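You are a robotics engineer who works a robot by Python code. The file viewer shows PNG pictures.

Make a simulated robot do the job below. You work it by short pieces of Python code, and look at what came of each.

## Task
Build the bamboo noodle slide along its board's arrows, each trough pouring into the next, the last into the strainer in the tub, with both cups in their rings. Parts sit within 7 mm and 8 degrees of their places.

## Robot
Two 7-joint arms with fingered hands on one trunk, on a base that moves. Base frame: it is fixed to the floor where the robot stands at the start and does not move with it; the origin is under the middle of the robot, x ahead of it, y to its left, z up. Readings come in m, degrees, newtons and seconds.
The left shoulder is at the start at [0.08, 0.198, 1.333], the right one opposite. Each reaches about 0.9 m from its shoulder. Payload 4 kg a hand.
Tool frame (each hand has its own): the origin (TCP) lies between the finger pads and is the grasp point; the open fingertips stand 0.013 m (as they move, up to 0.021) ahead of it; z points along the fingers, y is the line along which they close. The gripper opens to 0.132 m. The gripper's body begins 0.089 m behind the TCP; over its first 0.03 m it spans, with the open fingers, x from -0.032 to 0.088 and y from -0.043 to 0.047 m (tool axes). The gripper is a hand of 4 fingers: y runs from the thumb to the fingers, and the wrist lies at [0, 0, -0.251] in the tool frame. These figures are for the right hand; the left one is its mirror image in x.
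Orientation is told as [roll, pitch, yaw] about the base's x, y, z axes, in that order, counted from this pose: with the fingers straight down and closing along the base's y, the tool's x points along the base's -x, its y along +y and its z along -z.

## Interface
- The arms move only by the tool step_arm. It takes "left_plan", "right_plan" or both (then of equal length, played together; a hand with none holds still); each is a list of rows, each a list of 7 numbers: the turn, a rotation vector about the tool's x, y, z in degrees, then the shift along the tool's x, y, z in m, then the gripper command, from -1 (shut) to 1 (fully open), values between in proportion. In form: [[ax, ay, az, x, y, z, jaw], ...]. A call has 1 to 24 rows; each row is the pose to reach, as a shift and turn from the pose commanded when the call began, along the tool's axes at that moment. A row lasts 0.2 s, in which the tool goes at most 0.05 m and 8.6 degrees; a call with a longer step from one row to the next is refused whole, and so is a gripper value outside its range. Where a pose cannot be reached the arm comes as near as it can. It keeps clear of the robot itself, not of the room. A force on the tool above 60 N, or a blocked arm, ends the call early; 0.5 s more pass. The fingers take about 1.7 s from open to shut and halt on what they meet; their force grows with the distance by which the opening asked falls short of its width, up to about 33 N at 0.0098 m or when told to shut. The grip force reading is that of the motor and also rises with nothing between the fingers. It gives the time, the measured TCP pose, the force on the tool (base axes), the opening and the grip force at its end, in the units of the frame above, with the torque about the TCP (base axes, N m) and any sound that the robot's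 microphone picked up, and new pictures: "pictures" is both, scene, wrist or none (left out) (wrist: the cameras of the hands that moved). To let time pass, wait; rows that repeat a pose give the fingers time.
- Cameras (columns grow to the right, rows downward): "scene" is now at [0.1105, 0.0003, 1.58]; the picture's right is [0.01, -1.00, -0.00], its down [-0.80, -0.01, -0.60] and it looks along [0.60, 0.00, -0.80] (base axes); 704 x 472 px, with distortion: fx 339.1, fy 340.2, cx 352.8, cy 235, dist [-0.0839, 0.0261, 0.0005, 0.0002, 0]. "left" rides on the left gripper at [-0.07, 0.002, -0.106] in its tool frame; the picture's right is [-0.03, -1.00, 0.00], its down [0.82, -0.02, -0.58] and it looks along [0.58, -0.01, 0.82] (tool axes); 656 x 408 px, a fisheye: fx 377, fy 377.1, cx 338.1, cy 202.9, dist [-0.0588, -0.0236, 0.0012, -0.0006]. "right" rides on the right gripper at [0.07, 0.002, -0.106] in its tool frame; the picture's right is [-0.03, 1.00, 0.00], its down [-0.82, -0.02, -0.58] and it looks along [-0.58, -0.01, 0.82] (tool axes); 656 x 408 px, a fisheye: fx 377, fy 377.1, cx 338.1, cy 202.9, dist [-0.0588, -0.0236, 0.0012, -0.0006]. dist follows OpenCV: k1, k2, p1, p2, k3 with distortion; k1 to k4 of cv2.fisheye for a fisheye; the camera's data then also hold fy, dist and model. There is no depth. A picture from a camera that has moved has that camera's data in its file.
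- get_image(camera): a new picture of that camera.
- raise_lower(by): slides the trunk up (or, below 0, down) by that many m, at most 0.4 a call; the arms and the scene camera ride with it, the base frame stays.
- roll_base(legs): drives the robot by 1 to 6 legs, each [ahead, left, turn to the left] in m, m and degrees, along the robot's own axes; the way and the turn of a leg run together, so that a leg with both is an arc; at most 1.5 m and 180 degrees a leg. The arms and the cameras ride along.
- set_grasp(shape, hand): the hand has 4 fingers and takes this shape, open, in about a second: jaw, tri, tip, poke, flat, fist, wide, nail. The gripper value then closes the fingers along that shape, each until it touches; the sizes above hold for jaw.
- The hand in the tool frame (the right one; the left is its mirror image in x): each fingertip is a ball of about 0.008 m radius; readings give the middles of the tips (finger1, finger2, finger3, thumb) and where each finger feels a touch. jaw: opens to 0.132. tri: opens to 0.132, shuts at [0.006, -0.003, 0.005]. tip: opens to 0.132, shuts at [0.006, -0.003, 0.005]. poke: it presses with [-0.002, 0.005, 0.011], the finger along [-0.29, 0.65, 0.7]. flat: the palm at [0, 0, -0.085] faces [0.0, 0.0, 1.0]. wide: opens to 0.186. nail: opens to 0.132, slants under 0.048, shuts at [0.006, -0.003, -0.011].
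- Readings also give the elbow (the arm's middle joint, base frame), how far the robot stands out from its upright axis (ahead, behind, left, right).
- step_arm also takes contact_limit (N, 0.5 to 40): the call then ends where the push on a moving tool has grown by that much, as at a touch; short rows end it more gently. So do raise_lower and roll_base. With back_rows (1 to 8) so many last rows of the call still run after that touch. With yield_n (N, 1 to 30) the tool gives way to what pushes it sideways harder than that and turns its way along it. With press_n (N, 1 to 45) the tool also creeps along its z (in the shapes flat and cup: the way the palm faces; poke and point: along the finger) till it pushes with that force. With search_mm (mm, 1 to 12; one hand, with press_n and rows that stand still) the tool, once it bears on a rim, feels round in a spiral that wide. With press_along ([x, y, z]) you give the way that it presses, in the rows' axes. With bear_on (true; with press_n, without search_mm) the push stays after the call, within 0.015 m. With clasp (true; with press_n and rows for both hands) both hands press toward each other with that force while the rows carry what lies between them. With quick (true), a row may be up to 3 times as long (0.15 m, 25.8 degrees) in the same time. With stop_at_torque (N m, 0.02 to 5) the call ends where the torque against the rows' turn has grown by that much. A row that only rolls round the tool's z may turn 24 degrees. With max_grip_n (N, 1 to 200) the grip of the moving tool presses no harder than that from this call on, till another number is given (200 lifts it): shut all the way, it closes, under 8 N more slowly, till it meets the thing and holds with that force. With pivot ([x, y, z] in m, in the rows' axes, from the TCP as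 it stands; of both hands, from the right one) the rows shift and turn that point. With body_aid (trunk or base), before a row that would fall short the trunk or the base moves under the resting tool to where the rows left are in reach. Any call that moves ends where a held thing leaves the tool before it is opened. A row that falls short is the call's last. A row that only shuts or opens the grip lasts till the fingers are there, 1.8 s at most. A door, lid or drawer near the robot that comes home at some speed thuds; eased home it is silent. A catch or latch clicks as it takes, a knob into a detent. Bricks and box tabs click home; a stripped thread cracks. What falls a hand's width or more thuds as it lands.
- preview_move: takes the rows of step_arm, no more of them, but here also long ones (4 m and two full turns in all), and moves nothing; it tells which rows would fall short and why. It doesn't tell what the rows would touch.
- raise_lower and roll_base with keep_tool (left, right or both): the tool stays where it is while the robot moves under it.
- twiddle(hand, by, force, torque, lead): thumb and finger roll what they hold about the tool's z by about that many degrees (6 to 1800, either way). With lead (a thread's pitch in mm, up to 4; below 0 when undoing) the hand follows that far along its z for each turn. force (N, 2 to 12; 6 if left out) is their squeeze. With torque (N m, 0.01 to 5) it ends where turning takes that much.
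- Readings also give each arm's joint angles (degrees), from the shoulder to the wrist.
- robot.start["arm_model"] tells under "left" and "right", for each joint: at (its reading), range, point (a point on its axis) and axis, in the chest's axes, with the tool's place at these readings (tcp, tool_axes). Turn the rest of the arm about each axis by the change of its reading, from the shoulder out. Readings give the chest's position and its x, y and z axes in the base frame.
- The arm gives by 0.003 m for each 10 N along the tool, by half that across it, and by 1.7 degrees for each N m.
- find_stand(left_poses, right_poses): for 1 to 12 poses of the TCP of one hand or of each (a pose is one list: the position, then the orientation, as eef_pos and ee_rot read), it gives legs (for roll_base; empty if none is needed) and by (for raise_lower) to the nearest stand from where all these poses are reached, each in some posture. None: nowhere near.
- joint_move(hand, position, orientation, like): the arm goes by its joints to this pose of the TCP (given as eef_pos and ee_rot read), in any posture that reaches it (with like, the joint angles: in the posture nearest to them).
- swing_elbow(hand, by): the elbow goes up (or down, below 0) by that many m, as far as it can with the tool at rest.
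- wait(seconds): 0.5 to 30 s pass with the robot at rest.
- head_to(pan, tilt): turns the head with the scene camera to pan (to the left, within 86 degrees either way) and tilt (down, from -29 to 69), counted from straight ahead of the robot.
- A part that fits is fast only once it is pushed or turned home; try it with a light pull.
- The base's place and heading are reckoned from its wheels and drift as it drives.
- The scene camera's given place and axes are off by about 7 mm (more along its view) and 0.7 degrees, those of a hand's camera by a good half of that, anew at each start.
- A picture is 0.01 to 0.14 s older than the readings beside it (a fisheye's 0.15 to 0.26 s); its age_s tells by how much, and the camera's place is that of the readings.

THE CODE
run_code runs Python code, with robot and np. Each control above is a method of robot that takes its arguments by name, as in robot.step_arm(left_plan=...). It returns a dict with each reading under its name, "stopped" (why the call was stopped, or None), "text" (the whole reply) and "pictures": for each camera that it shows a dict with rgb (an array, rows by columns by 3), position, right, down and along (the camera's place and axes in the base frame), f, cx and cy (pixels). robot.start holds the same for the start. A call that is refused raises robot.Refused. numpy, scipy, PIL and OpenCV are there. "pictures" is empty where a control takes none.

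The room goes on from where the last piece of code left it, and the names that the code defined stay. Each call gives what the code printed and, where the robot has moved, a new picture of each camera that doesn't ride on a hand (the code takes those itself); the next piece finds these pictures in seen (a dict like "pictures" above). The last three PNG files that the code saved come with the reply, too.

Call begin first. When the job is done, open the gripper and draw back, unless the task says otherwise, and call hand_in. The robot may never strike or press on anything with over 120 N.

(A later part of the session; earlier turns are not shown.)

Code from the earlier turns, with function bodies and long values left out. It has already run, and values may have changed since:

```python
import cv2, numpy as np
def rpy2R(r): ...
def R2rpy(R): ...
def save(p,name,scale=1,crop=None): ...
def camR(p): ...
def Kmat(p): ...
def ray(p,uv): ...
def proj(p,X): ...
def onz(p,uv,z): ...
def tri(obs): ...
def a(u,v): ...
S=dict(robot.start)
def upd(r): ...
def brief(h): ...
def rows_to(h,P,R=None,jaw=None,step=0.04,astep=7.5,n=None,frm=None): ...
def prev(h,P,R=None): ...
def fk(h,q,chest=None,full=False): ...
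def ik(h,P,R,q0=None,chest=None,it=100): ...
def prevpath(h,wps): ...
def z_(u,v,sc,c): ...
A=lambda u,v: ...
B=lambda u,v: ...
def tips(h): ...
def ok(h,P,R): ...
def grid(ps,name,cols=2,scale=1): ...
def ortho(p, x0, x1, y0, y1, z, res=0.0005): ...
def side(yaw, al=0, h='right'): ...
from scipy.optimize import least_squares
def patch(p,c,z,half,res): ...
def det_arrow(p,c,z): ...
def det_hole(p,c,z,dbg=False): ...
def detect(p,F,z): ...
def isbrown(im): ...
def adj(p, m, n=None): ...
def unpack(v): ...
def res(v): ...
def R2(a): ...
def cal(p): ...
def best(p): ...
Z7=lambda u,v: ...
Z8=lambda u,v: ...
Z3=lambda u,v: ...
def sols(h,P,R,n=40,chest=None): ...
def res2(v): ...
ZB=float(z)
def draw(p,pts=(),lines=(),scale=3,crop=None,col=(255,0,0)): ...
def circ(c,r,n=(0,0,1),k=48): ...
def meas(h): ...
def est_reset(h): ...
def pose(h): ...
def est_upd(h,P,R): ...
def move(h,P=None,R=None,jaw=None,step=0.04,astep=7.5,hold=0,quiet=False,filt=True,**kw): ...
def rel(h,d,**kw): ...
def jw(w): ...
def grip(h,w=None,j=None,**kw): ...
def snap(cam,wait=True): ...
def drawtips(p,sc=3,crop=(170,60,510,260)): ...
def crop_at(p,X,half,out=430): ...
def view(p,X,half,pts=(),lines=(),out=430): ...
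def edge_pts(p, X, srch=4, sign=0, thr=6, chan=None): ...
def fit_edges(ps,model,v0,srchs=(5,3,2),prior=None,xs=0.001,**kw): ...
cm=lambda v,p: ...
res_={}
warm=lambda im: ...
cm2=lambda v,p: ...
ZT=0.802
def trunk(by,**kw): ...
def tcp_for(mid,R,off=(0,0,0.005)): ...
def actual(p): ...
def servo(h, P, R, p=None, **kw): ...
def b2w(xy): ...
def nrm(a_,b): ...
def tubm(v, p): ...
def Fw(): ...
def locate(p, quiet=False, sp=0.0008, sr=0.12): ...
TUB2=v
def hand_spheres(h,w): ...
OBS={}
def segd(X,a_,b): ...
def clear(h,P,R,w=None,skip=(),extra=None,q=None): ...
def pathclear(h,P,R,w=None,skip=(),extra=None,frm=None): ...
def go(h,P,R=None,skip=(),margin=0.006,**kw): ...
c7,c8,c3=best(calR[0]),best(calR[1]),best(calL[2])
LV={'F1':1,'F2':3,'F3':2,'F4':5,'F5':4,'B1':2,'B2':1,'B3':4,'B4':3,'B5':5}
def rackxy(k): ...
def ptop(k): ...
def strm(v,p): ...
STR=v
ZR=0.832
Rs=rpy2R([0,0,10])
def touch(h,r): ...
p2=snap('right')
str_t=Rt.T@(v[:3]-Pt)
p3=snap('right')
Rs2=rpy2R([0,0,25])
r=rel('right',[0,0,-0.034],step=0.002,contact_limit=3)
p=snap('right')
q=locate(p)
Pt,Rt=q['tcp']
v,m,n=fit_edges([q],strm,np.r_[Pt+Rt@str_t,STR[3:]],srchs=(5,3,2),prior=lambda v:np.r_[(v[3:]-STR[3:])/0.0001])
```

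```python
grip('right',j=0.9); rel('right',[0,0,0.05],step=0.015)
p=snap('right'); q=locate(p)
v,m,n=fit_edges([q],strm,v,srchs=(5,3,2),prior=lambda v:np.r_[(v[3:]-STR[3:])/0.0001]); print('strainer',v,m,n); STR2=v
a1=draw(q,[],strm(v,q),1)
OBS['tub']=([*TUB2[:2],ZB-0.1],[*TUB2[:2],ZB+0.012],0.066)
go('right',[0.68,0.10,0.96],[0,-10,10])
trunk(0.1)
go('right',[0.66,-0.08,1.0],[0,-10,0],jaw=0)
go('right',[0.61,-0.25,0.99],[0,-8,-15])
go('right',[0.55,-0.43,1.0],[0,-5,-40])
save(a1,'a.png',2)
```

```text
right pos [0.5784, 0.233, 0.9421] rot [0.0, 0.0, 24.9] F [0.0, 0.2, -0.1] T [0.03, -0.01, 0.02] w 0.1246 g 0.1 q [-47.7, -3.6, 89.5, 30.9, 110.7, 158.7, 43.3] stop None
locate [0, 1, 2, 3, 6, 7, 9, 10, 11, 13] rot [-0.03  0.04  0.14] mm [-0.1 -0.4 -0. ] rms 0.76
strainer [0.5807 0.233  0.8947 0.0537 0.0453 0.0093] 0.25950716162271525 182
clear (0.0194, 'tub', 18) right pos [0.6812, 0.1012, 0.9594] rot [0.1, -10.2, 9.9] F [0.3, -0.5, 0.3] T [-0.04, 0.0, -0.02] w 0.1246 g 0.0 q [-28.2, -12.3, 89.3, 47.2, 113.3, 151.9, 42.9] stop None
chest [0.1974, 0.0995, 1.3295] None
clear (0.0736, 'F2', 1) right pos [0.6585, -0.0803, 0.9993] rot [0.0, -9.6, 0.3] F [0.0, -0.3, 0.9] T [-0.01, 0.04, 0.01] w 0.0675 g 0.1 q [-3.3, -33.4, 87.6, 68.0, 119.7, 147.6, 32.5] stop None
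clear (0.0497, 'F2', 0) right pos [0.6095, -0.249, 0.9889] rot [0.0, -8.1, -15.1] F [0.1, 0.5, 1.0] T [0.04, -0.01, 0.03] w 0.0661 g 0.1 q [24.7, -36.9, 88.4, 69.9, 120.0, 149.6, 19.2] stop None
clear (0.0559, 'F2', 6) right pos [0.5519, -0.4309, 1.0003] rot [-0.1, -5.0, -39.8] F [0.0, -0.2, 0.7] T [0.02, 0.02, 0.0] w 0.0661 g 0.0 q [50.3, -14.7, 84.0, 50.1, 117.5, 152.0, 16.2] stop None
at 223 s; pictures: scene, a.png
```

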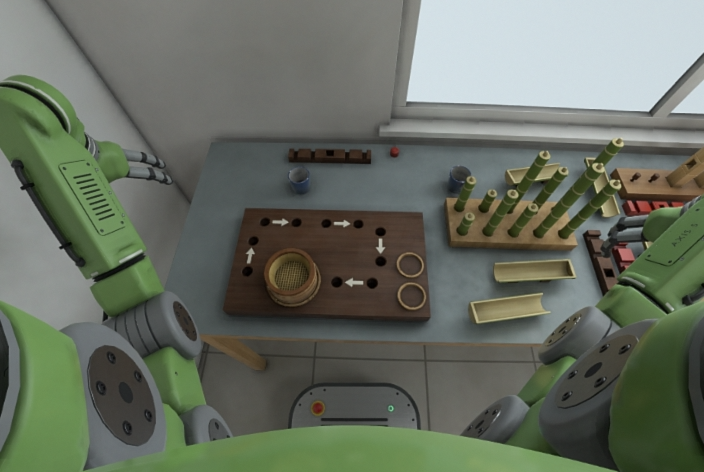

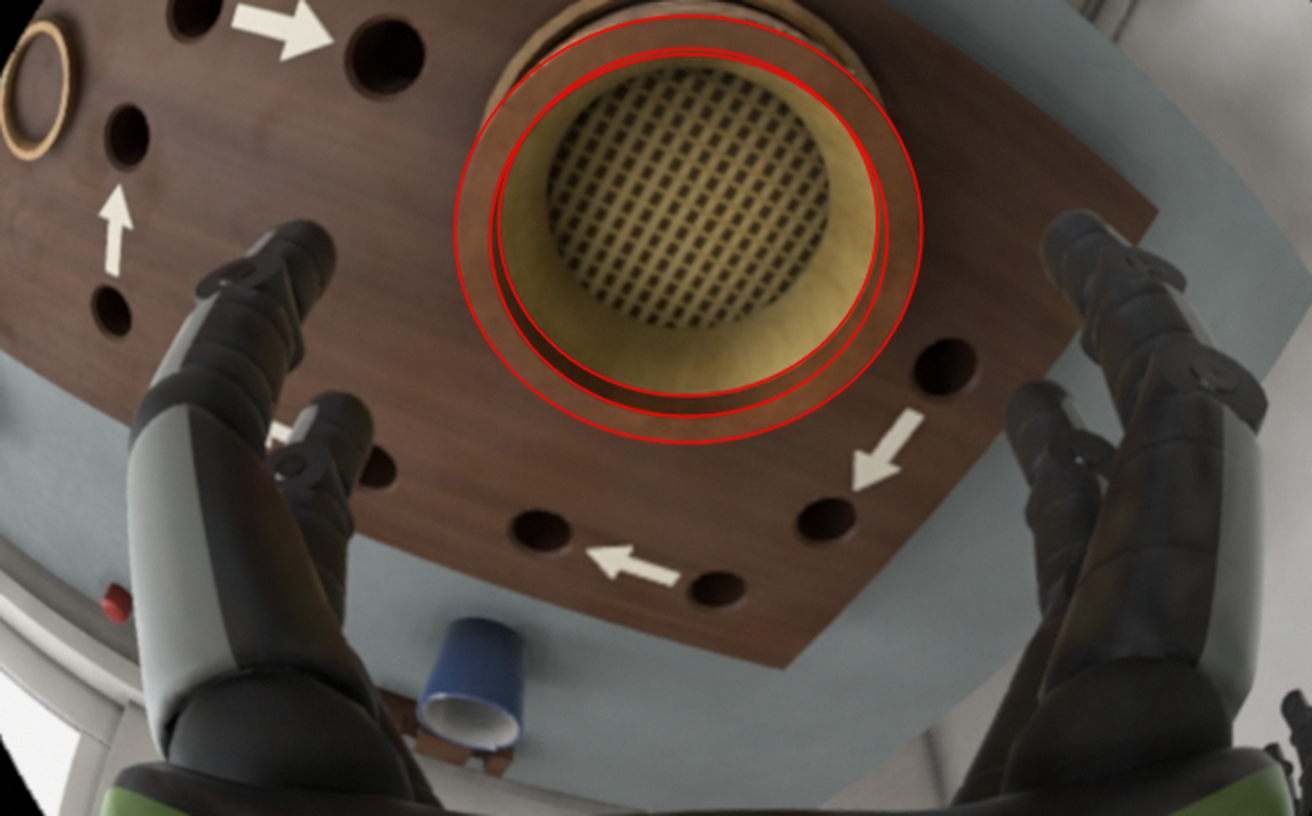

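```python
CUPA=res_['cup'][0]
go('left',[0.78,0.36,1.03],side(10,75,'left'),jaw=jw(0.09))
go('left',[0.84,0.25,1.0],side(0,80,'left'))
trunk(-0.06)
Rc_=side(-5,85,'left')
go('left',tcp_for([*CUPA[:2],0.905],Rc_),Rc_)
p=snap('left'); q=cal(p)
def cupm(v,p): return [circ(v[:3],0.0264,k=72)]
v,m,n=fit_edges([q],cupm,CUPA[:3],srchs=(4,3,2),prior=lambda v:np.r_[(v[2:]-CUPA[2])/0.0001]); print(v,m,n,p['tcp'][0])
save(draw(q,[v[:3]],cupm(v,q)+[circ(v,0.029),circ([*v[:2],ZT],0.023)],2),'a.png')
print(ok('left',tcp_for([*v[:2],0.843],Rc_),Rc_))
Rc2=side(-40,85,'left'); c2=b2w([-0.0502,-0.3768])
prevpath('left',[([0.85,0.24,0.95],Rc_),([0.68,0.05,0.95],Rc2),([*c2,0.95],Rc2),([*c2,0.88],Rc2)])
```

```text
clear (0.1644, 'cupA', 0) left pos [0.7776, 0.3609, 1.0318] rot [0.1, -15.2, 9.9] F [0.4, 0.3, 0.1] T [-0.01, 0.0, -0.03] w 0.0884 g 0.0 q [7.4, -1.5, 71.0, 54.5, 125.5, 139.7, -141.2] stop None
clear (0.1241, 'cupA', 0) left pos [0.8398, 0.2513, 0.9992] rot [0.3, -9.8, 0.0] F [0.6, 0.0, 0.3] T [0.02, 0.0, -0.01] w 0.0884 g 0.1 q [-4.7, 19.8, 53.4, 41.2, 130.7, 131.8, -133.6] stop None
chest [0.1986, 0.0979, 1.2689] None
clear (0.0434, 'cupA', 18) left pos [0.8718, 0.2413, 0.9095] rot [-0.4, -5.2, -4.8] F [-0.3, 0.7, -0.2] T [0.02, 0.0, 0.03] w 0.0884 g 0.1 q [-4.7, 35.5, 37.9, 31.4, 137.3, 123.5, -132.7] stop None
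[0.8708 0.2415 0.8541] 0.15889529362636642 66 [0.8713 0.2411 0.9094]
True
every row is in reach
at 229 s; pictures: scene, a.png
```

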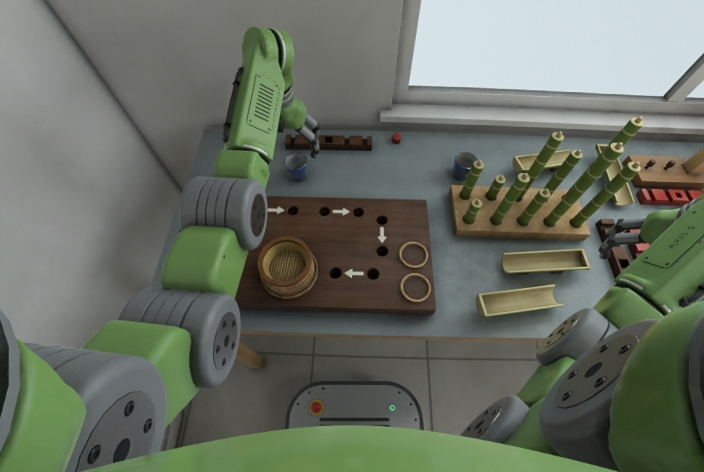

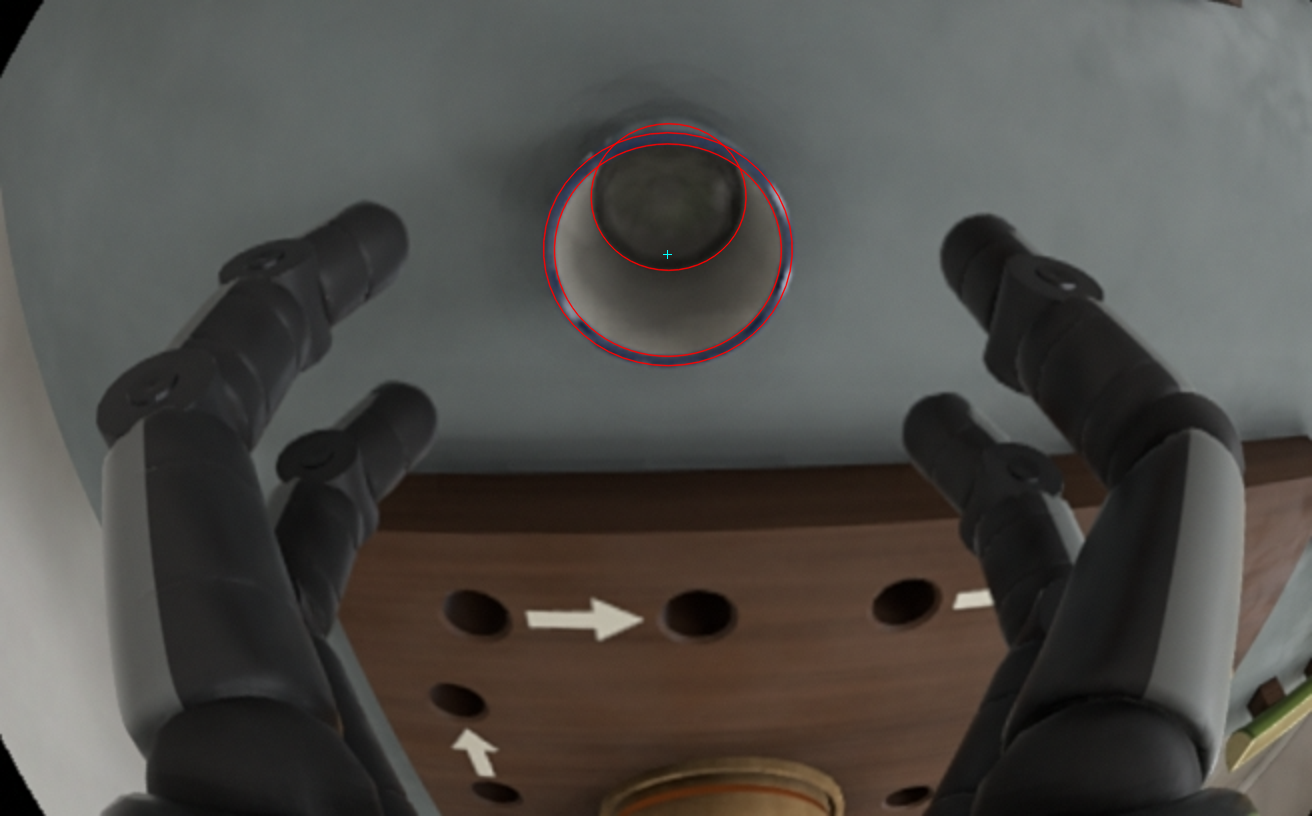

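```python
servo('left',tcp_for([*v[:2],0.840],Rc_),Rc_,p,step=0.01,contact_limit=5)
p=snap('left'); print(p['tcp'][0])
r=grip('left',j=-1,max_grip_n=10); print(brief('left')); touch('left',r)
p2=snap('left'); q=cal(p2)
def cupm(v,p): return [circ(v[:3],0.0266,k=72),circ(v[:3],0.0291,k=72)]
v,m,n=fit_edges([q],cupm,[*v[:2],0.856],srchs=(4,3,2)); print(v,m,n)
Pt,Rt=p2['tcp']; cup_t=Rt.T@(v[:3]-Pt); cupH=v[2]-ZT; print(cup_t,cupH)
a1=draw(q,[],cupm(v,q),1)
OBS.pop('cupA')
r=rel('left',[0,0,0.02],step=0.007); touch('left',r)
go('left',[0.85,0.24,0.94],Rc_,step=0.02)
go('left',[0.69,0.06,0.945],Rc2,step=0.03)
go('left',np.r_[c2,ZB+cupH+0.03]-Rc2@cup_t,Rc2,step=0.03)
p=snap('left'); q=locate(p); Pt,Rt=q['tcp']
v,m,n=fit_edges([q],cupm,Pt+Rt@cup_t,srchs=(4,3,2)); print(v,m,n,Rt.T@(v[:3]-Pt),c2)
grid([a1,draw(q,[],cupm(v,q)+[circ([*c2,ZB+0.007],0.031)],1)],'a.png',1,2)
```

```text
left pos [0.8721, 0.244, 0.8445] rot [-0.2, -4.9, -5.2] F [1.0, -0.1, -0.9] T [-0.01, 0.0, -0.01] w 0.0884 g 0.0 q [-4.6, 36.5, 28.7, 31.9, 143.4, 112.5, -126.9] stop None
[0.8704 0.2426 0.8469]
left pos [0.8723, 0.2436, 0.8448] rot [-0.1, -4.9, -5.2] F [-0.3, 1.3, 0.2] T [0.0, 0.0, 0.0] w 0.0389 g 6.8 q [-4.6, 36.5, 28.6, 31.9, 143.5, 112.3, -126.9] stop None
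left_fingertips: [[-0.0182, 0.0286, 0.0052], [0.0182, 0.027, 0.0052], [0.0185, -0.0275, 0.005], [-0.0189, -0.0269, 0.0049]]
left_touch: [[-0.0155, 0.023, 0.0052], [0.0155, 0.0215, 0.0054], [0.0145, -0.0221, 0.0048], [-0.0152, -0.0236, 0.0059]]
[0.8719 0.2415 0.8566] 0.6482203615549473 81
[-0.0014 -0.0025 -0.012 ] 0.05462113234287491
left pos [0.8732, 0.2432, 0.8649] rot [-0.2, -5.0, -5.2] F [0.8, -0.5, -0.3] T [0.05, -0.01, -0.01] w 0.0383 g 10.6 q [-4.6, 35.9, 31.8, 32.1, 141.5, 116.2, -128.9] stop None
left_fingertips: [[-0.0182, 0.0286, 0.0052], [0.0175, 0.0261, 0.0047], [0.0183, -0.0269, 0.0044], [-0.0175, -0.0262, 0.0059]]
left_touch: [[-0.0165, 0.0229, 0.0056], [0.0155, 0.0214, 0.0052], [0.0153, -0.0229, 0.0046], [-0.0158, -0.0223, 0.0044]]
clear (0.1306, 'tub', 46) left pos [0.8503, 0.2399, 0.9376] rot [-0.1, -5.0, -5.2] F [0.2, 0.8, -0.3] T [-0.01, -0.01, 0.01] w 0.0384 g 10.4 q [-5.1, 29.3, 48.0, 32.8, 131.4, 132.6, -138.3] stop None
clear (0.1247, 'tub', 18) left pos [0.6905, 0.0614, 0.9426] rot [0.2, -4.6, -39.9] F [-0.3, 0.1, -0.6] T [-0.03, -0.01, 0.02] w 0.0385 g 10.0 q [-28.8, -3.9, 78.5, 39.6, 126.1, 140.9, -155.2] stop None
clear (0.1294, 'tub', 19) left pos [0.5407, -0.0296, 0.9119] rot [0.0, -4.9, -39.9] F [-0.8, 0.1, -1.3] T [0.01, 0.01, -0.02] w 0.0385 g 10.1 q [-51.1, -20.7, 80.2, 54.4, 124.9, 140.2, -132.9] stop None
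locate [5, 7, 13] rot [ 0.02 -0.04 -0.07] mm [ 0.7 -0.6  0.4] rms 1.01
[ 0.5416 -0.0324  0.9224] 0.5979082500708834 102 [-0.0021 -0.0013 -0.0106] [ 0.5409 -0.0316]
at 243 s; pictures: scene, a.png
```

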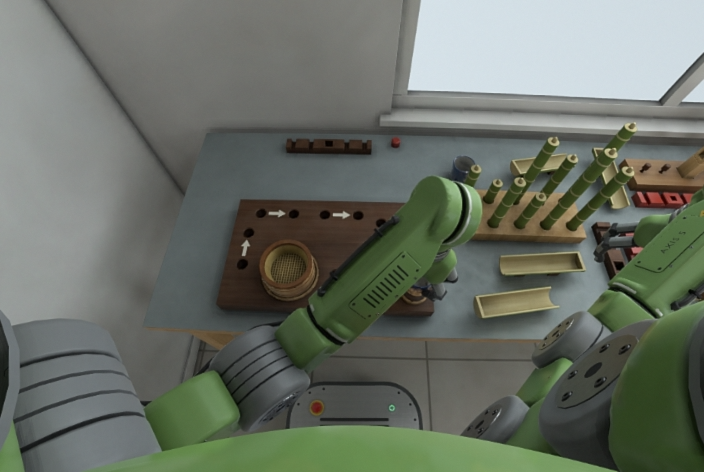

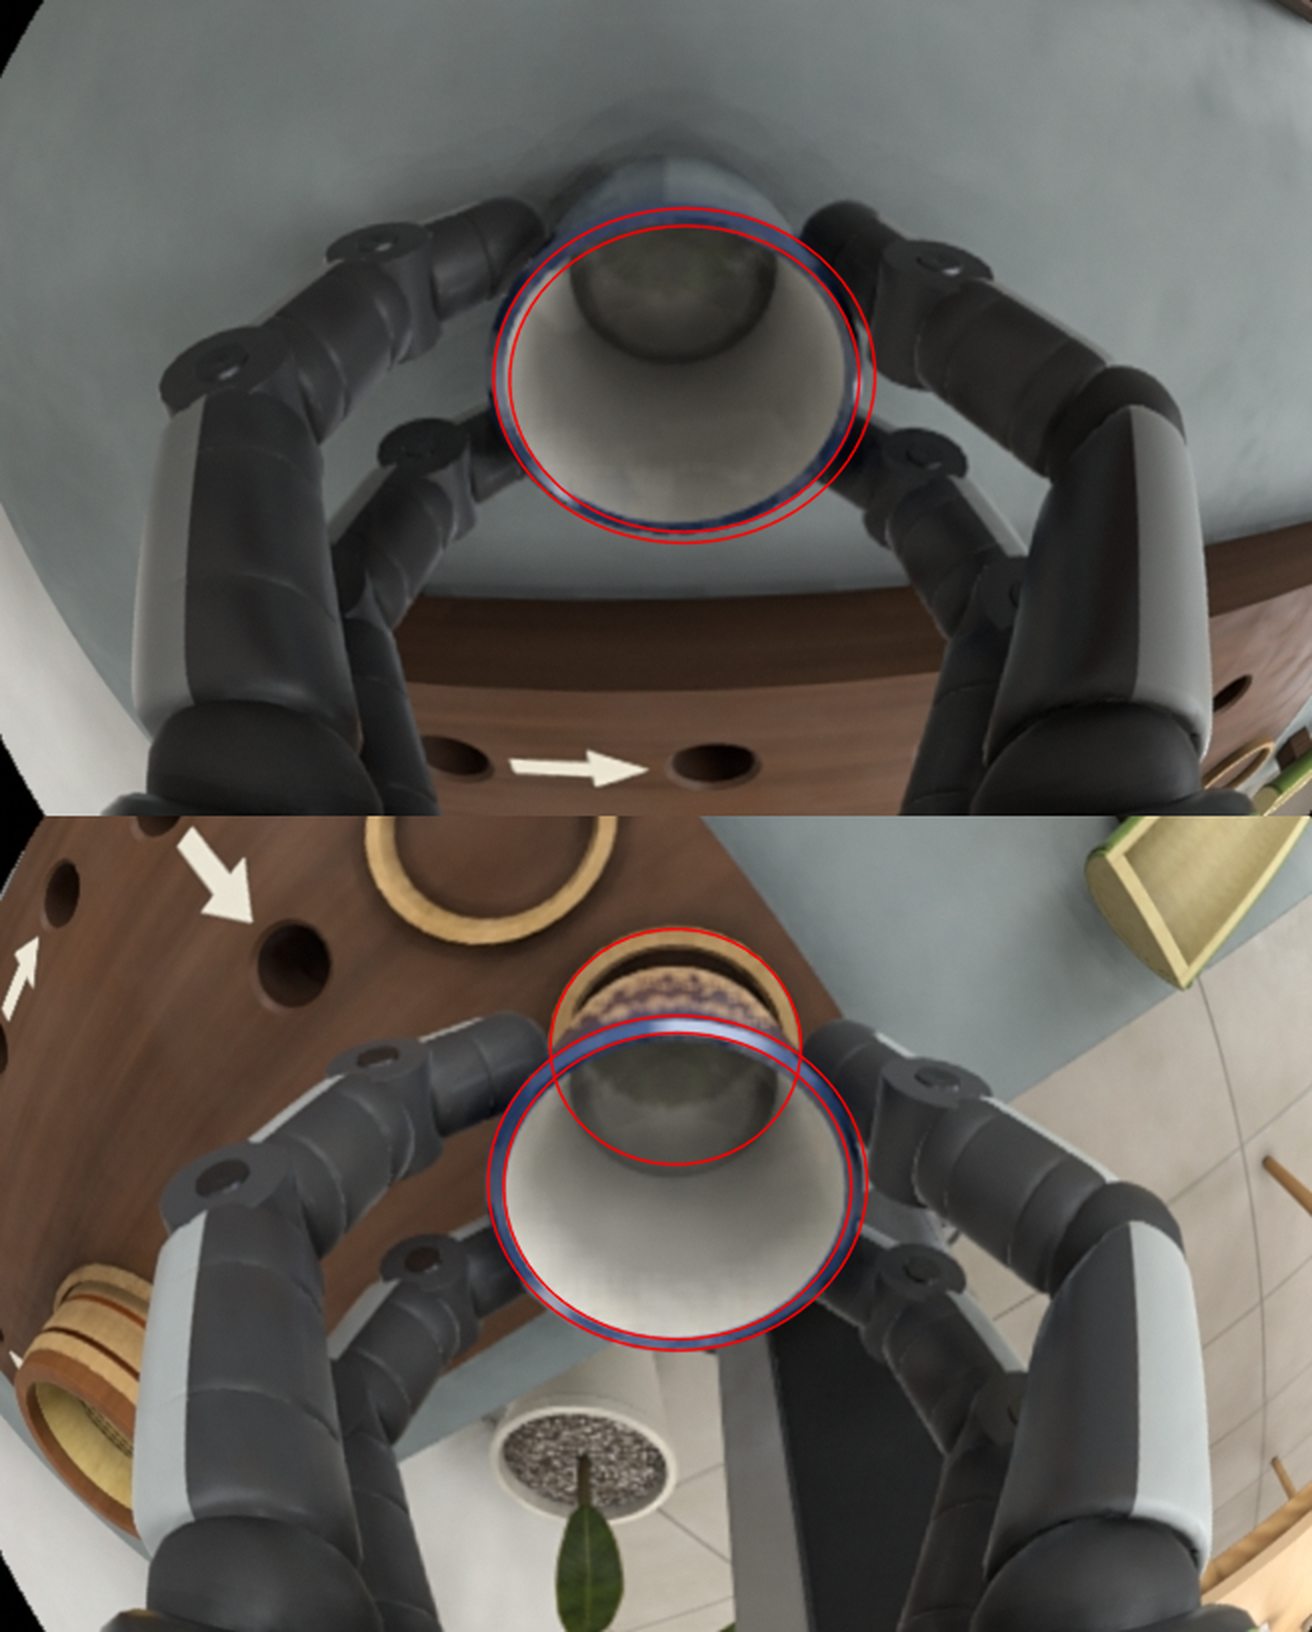

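```python
rel('left',[*(c2-v[:2]),-0.015],step=0.01,filt=False)
r=rel('left',[0,0,-0.021],step=0.002,contact_limit=3)
p=snap('left'); q=locate(p); Pt,Rt=q['tcp']
v,m,n=fit_edges([q],cupm,Pt+Rt@cup_t,srchs=(4,3,2)); print(v,m,n,Pt,'expected tcp z',ZB+0.8455-ZT)
a1=draw(q,[],cupm(v,q),1)
if abs(Pt[2]-(ZB+0.8455-ZT))<0.0035:
    grip('left',0.085); rel('left',[0,0,0.06],step=0.015)
    p=snap('left'); q=locate(p); v,m,n=fit_edges([q],cupm,v,srchs=(4,3,2)); print(v,m,n,c2)
grid([a1,draw(q,[],cupm(v,q),1)],'a.png',1,2)
```

```text
left pos [0.5413, -0.0294, 0.8968] rot [-0.1, -4.9, -39.9] F [0.4, 0.5, 0.0] T [0.01, 0.01, 0.01] w 0.0385 g 9.8 q [-51.0, -20.7, 77.5, 55.8, 126.8, 137.7, -131.1] stop None
left pos [0.5406, -0.0285, 0.8808] rot [0.0, -4.9, -39.9] F [-0.4, 0.1, 0.0] T [0.03, 0.01, -0.06] w 0.0385 g 9.5 q [-51.1, -20.4, 74.5, 56.9, 128.8, 134.8, -129.0] stop stopped in row 10 (left hand): the force on the tool changed by as much as was asked; the commanded pose now lies on the row's line, as far along as the tool got
locate [7, 13] rot [-0.    0.04 -0.06] mm [ 0.1 -0.  -0. ] rms 1.06
[ 0.5407 -0.0321  0.8942] 0.6251812963312973 91 [ 0.5406 -0.0298  0.8823] expected tcp z 0.8812178398827122
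left pos [0.5417, -0.03, 0.9429] rot [0.0, -5.0, -39.9] F [0.7, 0.5, -0.2] T [0.02, 0.0, -0.02] w 0.0833 g 0.1 q [-50.9, -21.0, 86.4, 51.2, 120.9, 145.4, -137.2] stop None
locate [1, 4, 5, 7, 12] rot [-0.02  0.04 -0.05] mm [ 0.3  0.1 -0.2] rms 0.72
[ 0.5414 -0.0309  0.8916] 0.59607237930088 130 [ 0.5409 -0.0316]
at 250 s; pictures: scene, a.png
```

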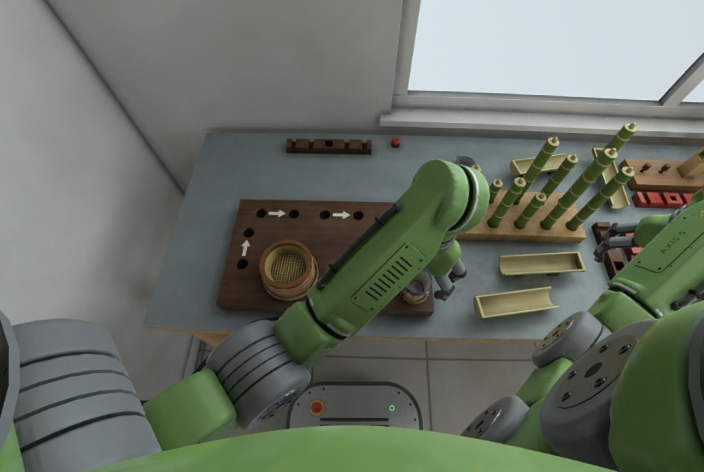

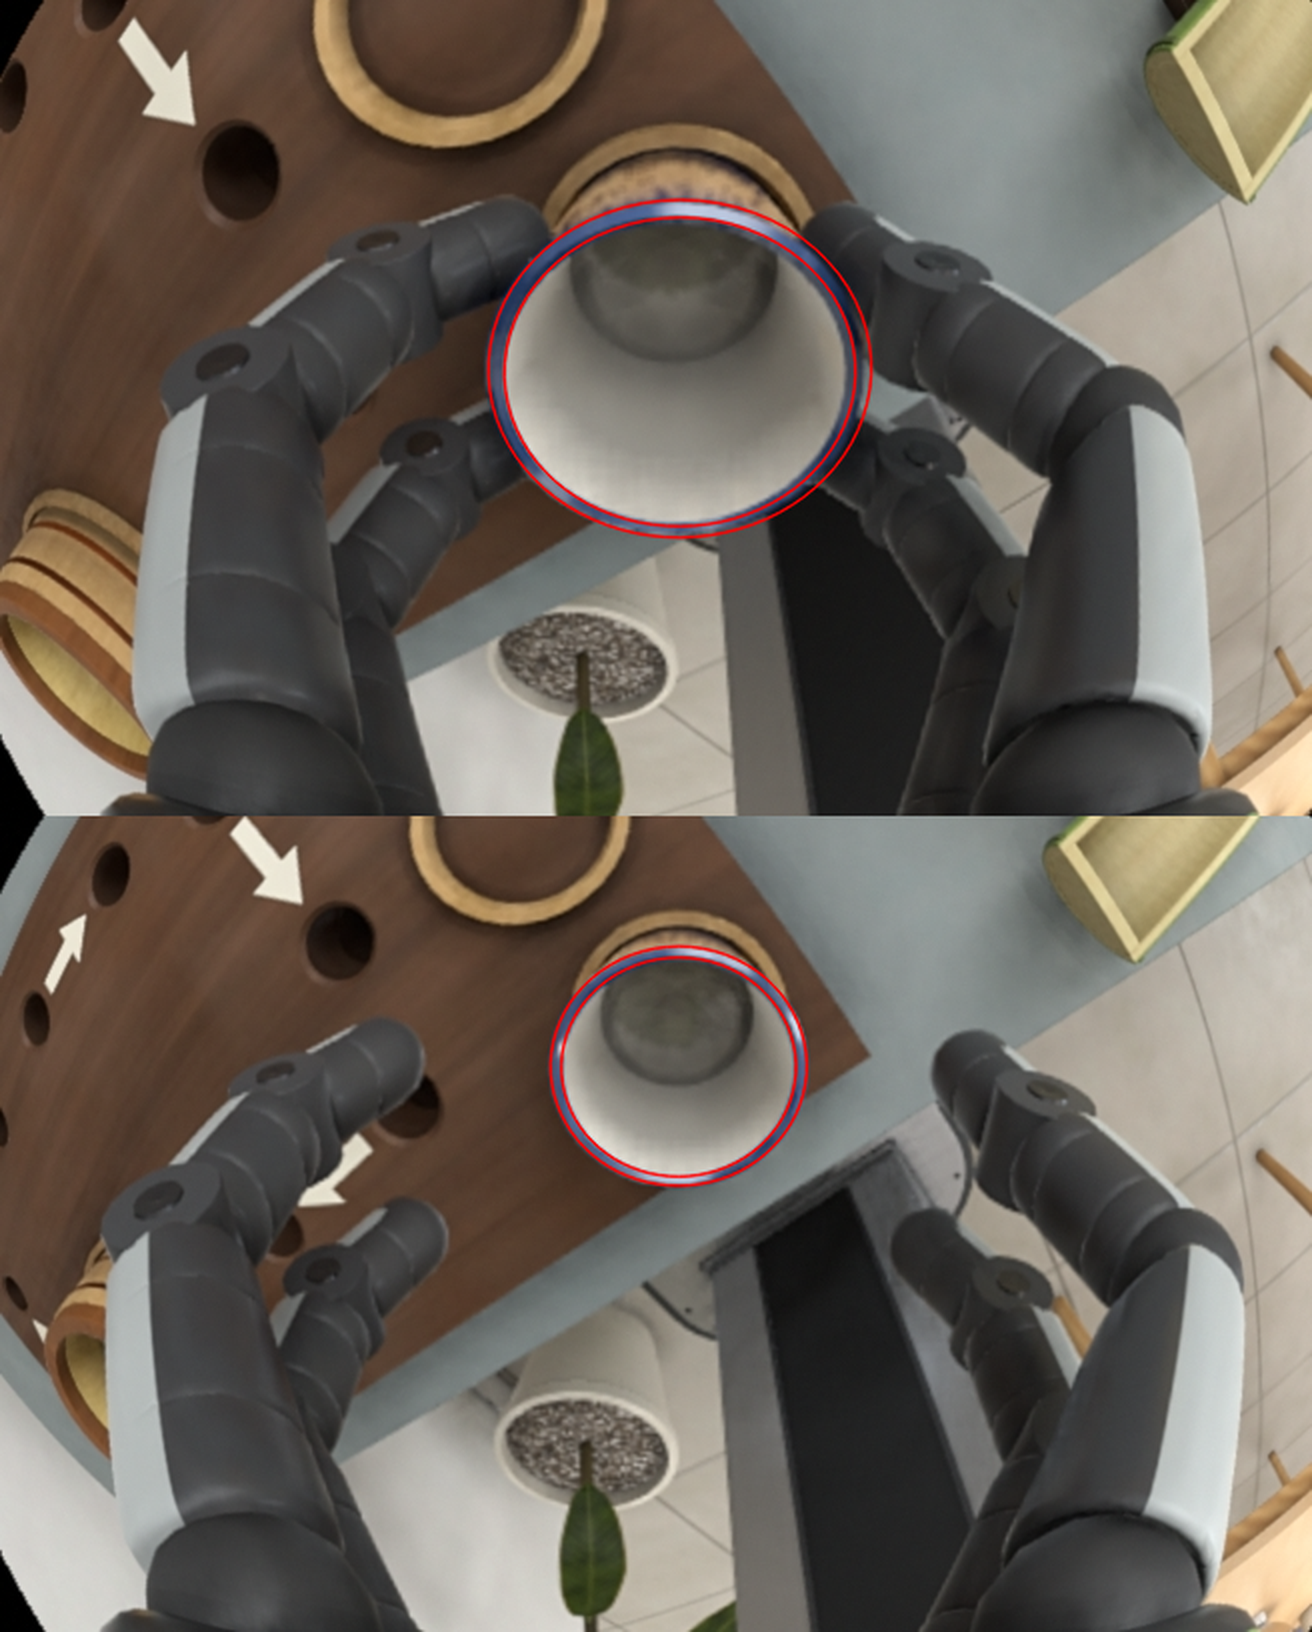

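```python
OBS['cupA']=([*c2,ZB],[*c2,ZB+0.035],0.034)
go('left',[0.66,0.12,0.98],side(-20,75,'left'),jaw=1)
trunk(0.15)
go('left',[0.72,0.36,1.08],[0,-5,50])
go('left',[0.66,0.52,1.02],[0,-8,95])
print(S['trunk travel left (down, up)'])
RP=0.0112
def sil(p,a_,u,r,s0,s1,k=24):
    u=np.array(u,float)/np.linalg.norm(u); w=p['position']-a_; w=w-(w@u)*u; d=np.linalg.norm(w); w=w/d; t=np.cross(u,w)
    c=r/d; s_=np.sqrt(max(1-c*c,0)); ss=np.linspace(s0,s1,k)[:,None]
    return [a_+ss*u+r*(c*w+sg*s_*t) for sg in(1,-1)]
def arc(p,c,u,r,half=70,k=15,front=1):
    u=np.array(u,float)/np.linalg.norm(u); w=p['position']-c; w=w-(w@u)*u; w=front*w/np.linalg.norm(w); t=np.cross(u,w); an=np.radians(np.linspace(-half,half,k))
    return c+r*(np.outer(np.cos(an),w)+np.outer(np.sin(an),t))
green=lambda im:2.5*(im[...,1]-np.maximum(im[...,0],im[...,2]))
up=np.array([0,0,1.])
for k in('F1','F2','F3','F4','F5','B3','B1'):
    def pm(v,p): return sil(p,np.r_[v[:2],ZR],up,v[2],0.012,ptop(k)-ZR-0.005,30)+[circ([*v[:2],v[3]],v[2],k=24)]
    ps_=[c7,c8]+([c3] if k in('F1','B1') else [])
    v,m,n=fit_edges(ps_,pm,[*rackxy(k),RP,ptop(k)],srchs=(3,2,2)); print(k,v,v[:2]-rackxy(k),v[3]-ptop(k),m,n)
k='F4'
L=[arc(c7,np.r_[rackxy(k),ZR+0.045*i],up,0.0118) for i in range(1,6)]+sil(c7,np.r_[rackxy(k),ZR],up,RP,0,0.245)
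k='F5'
L+=[arc(c7,np.r_[rackxy(k),ZR+0.045*i],up,0.0118) for i in range(1,5)]+sil(c7,np.r_[rackxy(k),ZR],up,RP,0,0.2)+[circ([*rackxy(k),ptop(k)],RP),circ([*rackxy(k),ptop(k)+0.01],0.004),circ([*rackxy(k),ptop(k)+0.016],0.0015)]
save(draw(c7,[],L,4,(190,130,430,408)),'a.png')
```

```text
clear (0.0333, 'cupA', 12) left pos [0.6616, 0.1197, 0.978] rot [0.0, -14.8, -20.1] F [0.0, 0.3, -0.3] T [0.0, 0.03, 0.01] w 0.1302 g 0.1 q [-25.0, -27.2, 87.4, 64.7, 123.1, 142.1, -141.0] stop None
chest [0.1961, 0.0971, 1.4249] None
clear (0.1911, 'tub', 18) left pos [0.7218, 0.3597, 1.0805] rot [-0.2, -5.0, 50.2] F [-0.3, -0.1, 0.5] T [-0.01, -0.01, 0.03] w 0.1302 g 0.1 q [6.9, -8.6, 75.0, 50.6, 115.4, 149.3, -109.1] stop None
clear (0.2097, 'tub', 18) left pos [0.6584, 0.5201, 1.0167] rot [0.2, -7.9, 95.0] F [-0.2, 0.5, -0.7] T [-0.02, -0.02, -0.02] w 0.1302 g 0.1 q [26.6, -7.2, 58.7, 61.3, 117.1, 141.4, -79.1] stop None
[-0.837, 0.003]
F1 [ 0.7129 -0.1746  0.0116  0.8979] [0.0001 0.0003] 0.0009109673629588144 0.2852758144647849 229
F2 [ 0.7096 -0.2392  0.0116  0.9903] [-0.0003  0.0004] 0.003255516035860051 0.36639771411656397 152
F3 [ 0.7057 -0.3035  0.0114  0.9457] [-0.0012  0.0007] 0.0037459610505442553 0.27263759509619145 153
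F4 [ 0.7022 -0.3675  0.0116  1.076 ] [-0.0018  0.0014] -0.0009620371607175215 0.32738641704291077 94
F5 [ 0.6978 -0.4308  0.0115  1.0329] [-0.0032  0.0028] 0.0008741222220409739 0.3807492793779446 95
B3 [ 0.7746 -0.3066  0.0114  1.0363] [-0.0026  0.0009] 0.004342606276533267 0.285500688695361 135
B1 [ 0.7828 -0.1781  0.0118  0.9442] [-0.0004  0.0001] 0.0021987454210509183 0.44265104527069277 203
at 259 s; pictures: scene, a.png
```

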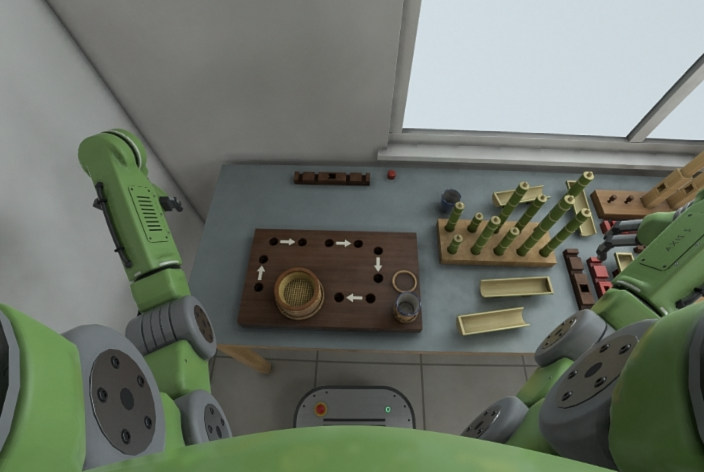

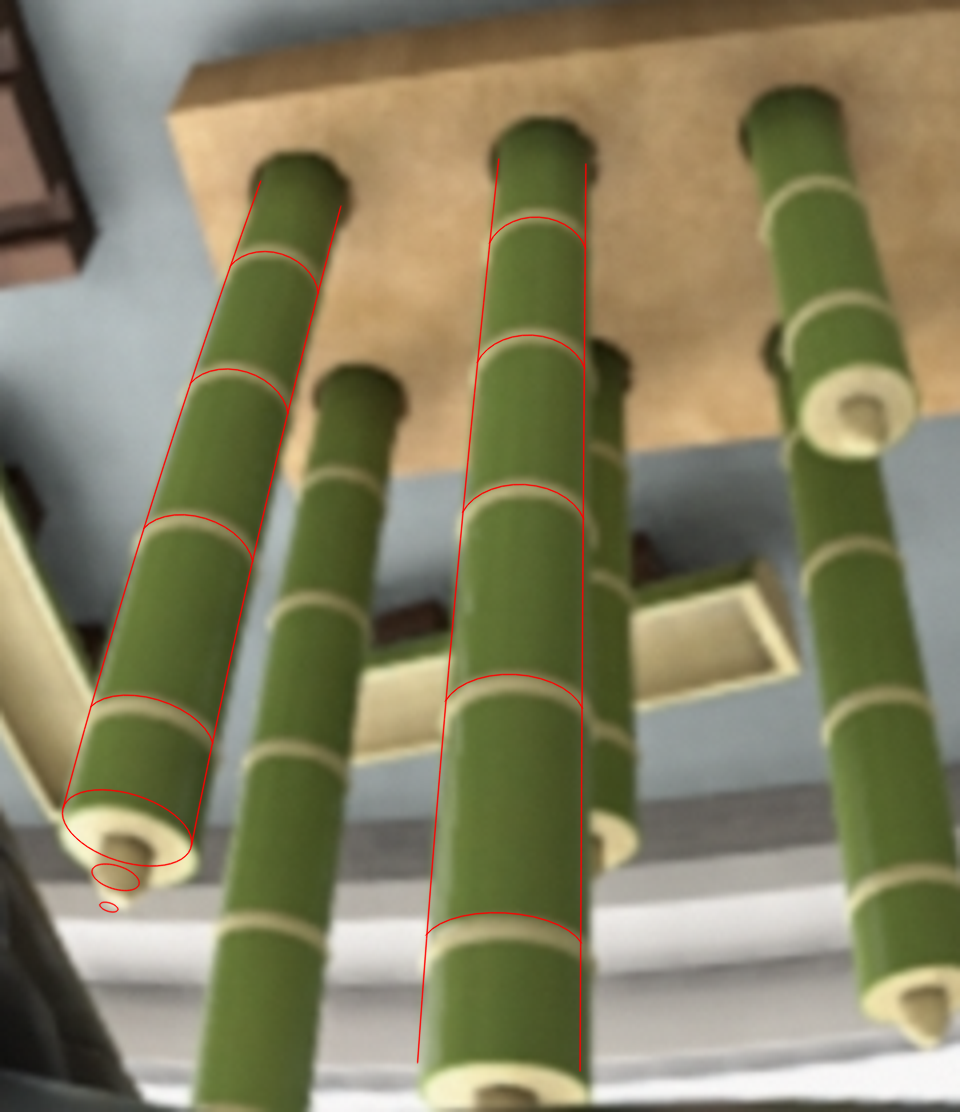

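```python
RP=0.0115
pts={'F1':(0.7129,-0.1746),'F2':(0.7096,-0.2392),'F3':(0.7057,-0.3035),'F4':(0.7022,-0.3675),'F5':(0.6978,-0.4308),'B3':(0.7746,-0.3066),'B1':(0.7828,-0.1781)}
ij=np.array([(k[0]=='B',int(k[1])-1) for k in pts]); pb=np.array(list(pts.values()))
f=least_squares(lambda v:((ij*[0.07,-0.064])@R2(v[2]).T+v[:2]-pb).ravel(),[.71,-.17,0]); RK=np.r_[f.x,0.07,0.064]; print(RK,np.abs(f.fun).max())
def ptop(k): return 0.899+0.045*(LV[k]-1)
for k in LV: OBS[k]=([*rackxy(k),ZR],[*rackxy(k),ptop(k)+0.004],0.0118)
PIN=np.array([-0.018,0,0.0055])
def Rdown(az,tilt=0):  # right hand, camera on the near side, fingers leaning outward by tilt
    return rpy2R([0,-tilt,az])
k='F4'; Rk=Rdown(-20,6)
go('right',[0.58,-0.42,1.13],Rdown(-35,6),jaw=jw(0.05))
go('right',np.r_[rackxy(k),ptop(k)+0.04]-Rk@PIN,Rk)
p=snap('right'); q=cal(p)
def polem(k):
    def pm(v,p): return sil(p,np.r_[v[:2],ZR],up,RP,0.012,ptop(k)-ZR-0.005,40)+[circ([*v[:2],v[2]],RP,k=40)]
    return pm
v,m,n=fit_edges([q],polem(k),[*rackxy(k),ptop(k)],srchs=(5,3,2),prior=lambda v:np.r_[(v[2]-ptop(k))/0.001]); print(v,v[:2]-rackxy(k),m,n)
save(draw(q,[],polem(k)(v,q)+[circ([*v[:2],ZR],0.014)],2),'a.png')
```

```text
[ 0.7128 -0.1751 -0.0569  0.07    0.064 ] 0.000961338808140838
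clear (0.0791, 'F4', 6) right pos [0.5825, -0.4196, 1.1317] rot [0.1, -5.9, -35.0] F [0.3, -1.2, 0.0] T [-0.02, -0.03, 0.01] w 0.0501 g 0.1 q [46.6, -12.1, 88.5, 44.5, 116.3, 153.9, 13.7] stop None
clear (0.0231, 'F4', 6) right pos [0.6843, -0.361, 1.1228] rot [-0.1, -5.9, -20.0] F [-0.2, 0.4, -0.2] T [-0.02, -0.03, 0.0] w 0.0504 g 0.1 q [33.1, 0.5, 77.9, 40.0, 121.7, 147.6, 17.4] stop None
[ 0.7047 -0.3688  1.0797] [ 0.0028 -0.002 ] 0.4027476601515675 87
at 262 s; pictures: scene, a.png
```

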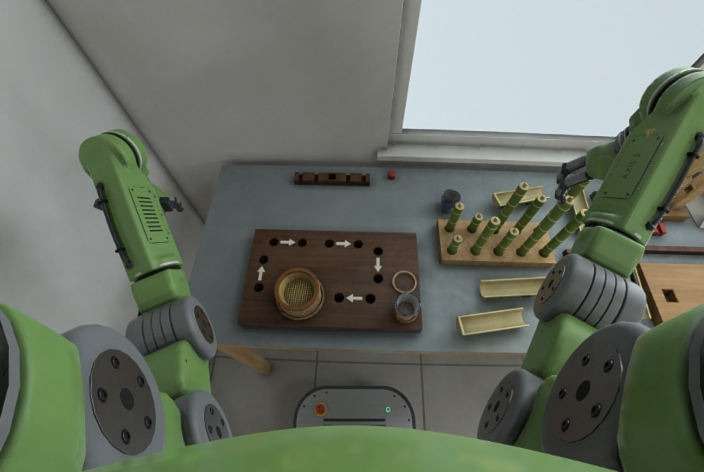

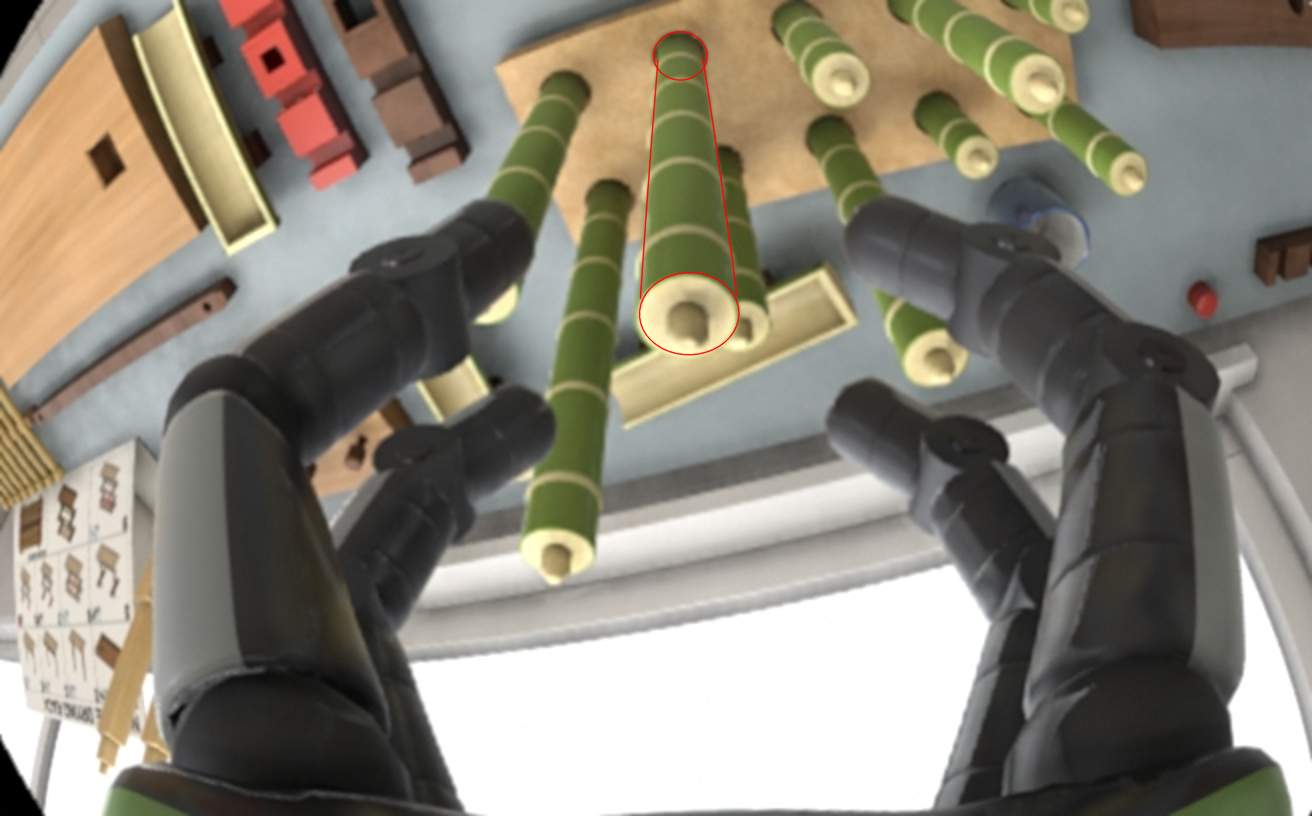

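```python
DEPTH=0.038
pA=p
servo('right',np.r_[v[:2],ptop(k)-DEPTH]-Rk@PIN,Rk,p,step=0.01,contact_limit=4)
p=snap('right'); q=cal(p); Pt,Rt=p['tcp']
def topm(v,p): return [circ(v[:3],RP,k=48)]
v2,m,n=fit_edges([q],topm,v,srchs=(8,4,2)); print('top alone',v2,m,n)
v3,m,n=fit_edges([q,cal(pA)],polem(k),v2,srchs=(5,3,2)); print('both',v3,m,n)
print('pinch point',Pt+Rt@PIN,'offset in tool',Rt.T@(np.r_[v3[:2],(Pt+Rt@PIN)[2]]-Pt)-PIN)
save(draw(q,[],polem(k)(v3,q)+[circ([*v3[:2],ZR],0.014)],2),'a.png')
```

```text
right pos [0.6863, -0.3605, 1.0451] rot [-0.3, -6.1, -20.0] F [-0.2, 0.3, 0.3] T [0.01, 0.01, 0.01] w 0.0504 g 0.1 q [32.6, -0.8, 63.5, 49.4, 131.0, 134.5, 27.4] stop None
top alone [ 0.7053 -0.3692  1.0798] 0.1684684485188677 39
both [ 0.7049 -0.369   1.0802] 0.5854523299242702 218
pinch point [ 0.7037 -0.3672  1.0409] offset in tool [-0.0017 -0.0013  0.0002]
at 266 s; pictures: scene, a.png
```

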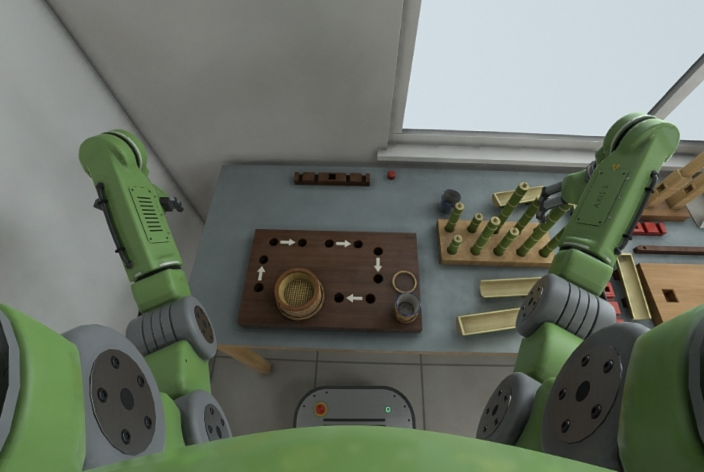

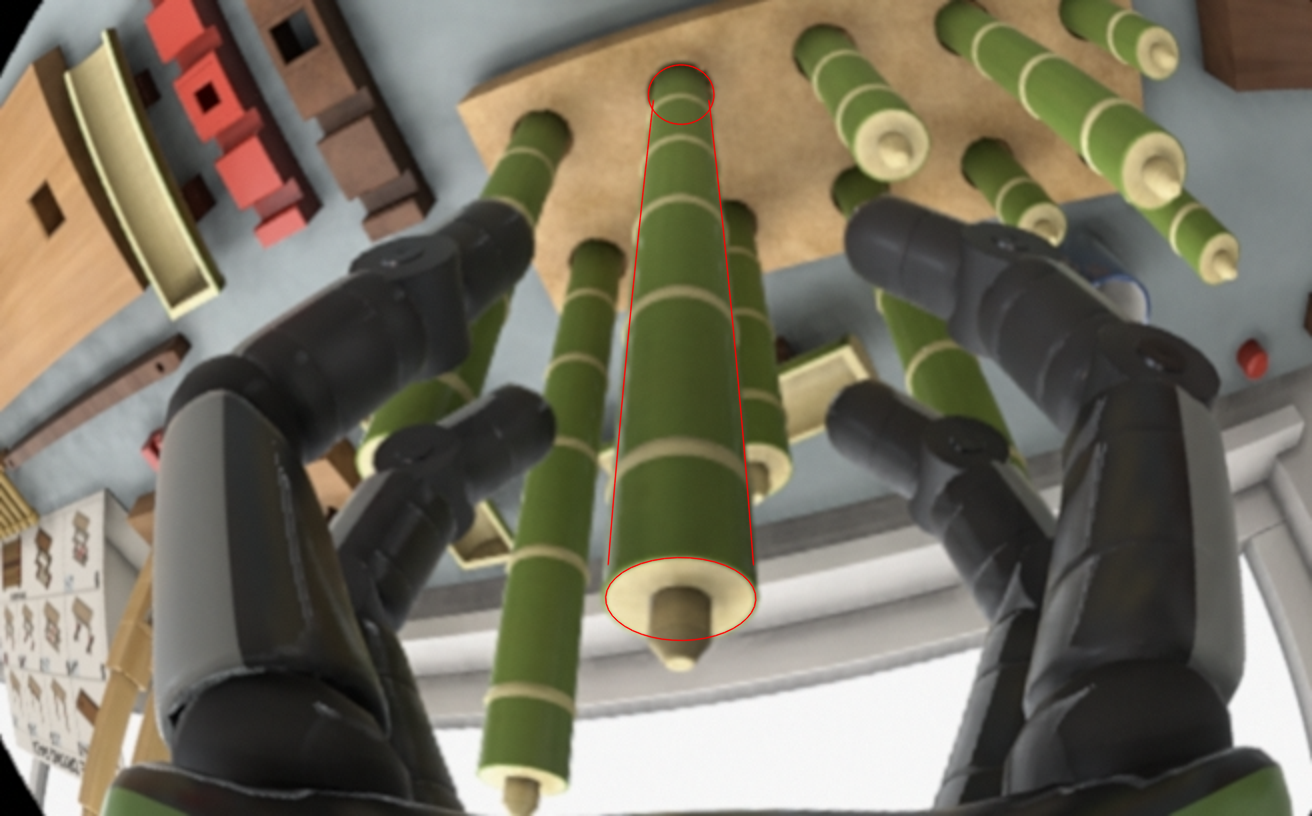

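```python
rel('right',[*(v3[:2]-(Pt+Rt@PIN)[:2]),0],filt=False)
r=grip('right',0.03)
r=grip('right',j=-1,max_grip_n=20,hold=3); print(brief('right')); touch('right',r)
pG=snap('right'); print(brief('right'))
r=rel('right',[0,0,0.012],step=0.004,filt=False); touch('right',r)
pH=snap('right'); print(brief('right'))
grid([pG,pH],'a.png',1,2)
```

```text
right pos [0.6883, -0.3622, 1.0458] rot [-0.3, -6.1, -20.0] F [-0.3, 0.1, 0.2] T [0.01, 0.03, -0.01] w 0.0504 g 0.0 q [32.7, -0.1, 63.1, 49.0, 131.2, 134.3, 27.4] stop None
right pos [0.6881, -0.3621, 1.0454] rot [-0.3, -6.1, -20.0] F [-0.3, 0.5, -0.1] T [-0.05, 0.02, 0.03] w 0.0064 g 19.9 q [32.7, -0.1, 63.0, 49.1, 131.2, 134.3, 27.5] stop None
right_fingertips: [[0.018, 0.0057, 0.0037], [-0.0172, 0.017, 0.0041], [-0.0187, -0.0153, 0.0049], [0.0183, -0.005, 0.0037]]
right_touch: [-, [-0.0165, 0.012, 0.0041], [-0.0182, -0.0114, 0.0038], -]
right pos [0.688, -0.3621, 1.0454] rot [-0.3, -6.1, -20.0] F [0.5, 0.3, -1.1] T [0.0, 0.0, 0.0] w 0.0064 g 19.9 q [32.7, -0.1, 63.0, 49.1, 131.2, 134.3, 27.5] stop None
right pos [0.6887, -0.3637, 1.057] rot [-0.3, -6.1, -20.0] F [0.1, 0.4, -1.5] T [0.01, -0.02, 0.01] w 0.0064 g 20.2 q [32.7, 0.1, 64.8, 48.2, 129.7, 136.4, 25.9] stop None
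right_fingertips: [[0.018, 0.0057, 0.0037], [-0.0172, 0.017, 0.0041], [-0.0187, -0.0153, 0.0049], [0.0183, -0.005, 0.0037]]
right_touch: [-, [-0.017, 0.0122, 0.0036], [-0.0182, -0.0108, 0.0047], -]
right pos [0.6888, -0.3636, 1.0569] rot [-0.3, -6.1, -20.0] F [0.2, -0.2, -0.4] T [-0.05, 0.03, 0.0] w 0.0064 g 19.9 q [32.7, 0.1, 64.8, 48.2, 129.7, 136.4, 25.9] stop None
at 279 s; pictures: scene, a.png
```

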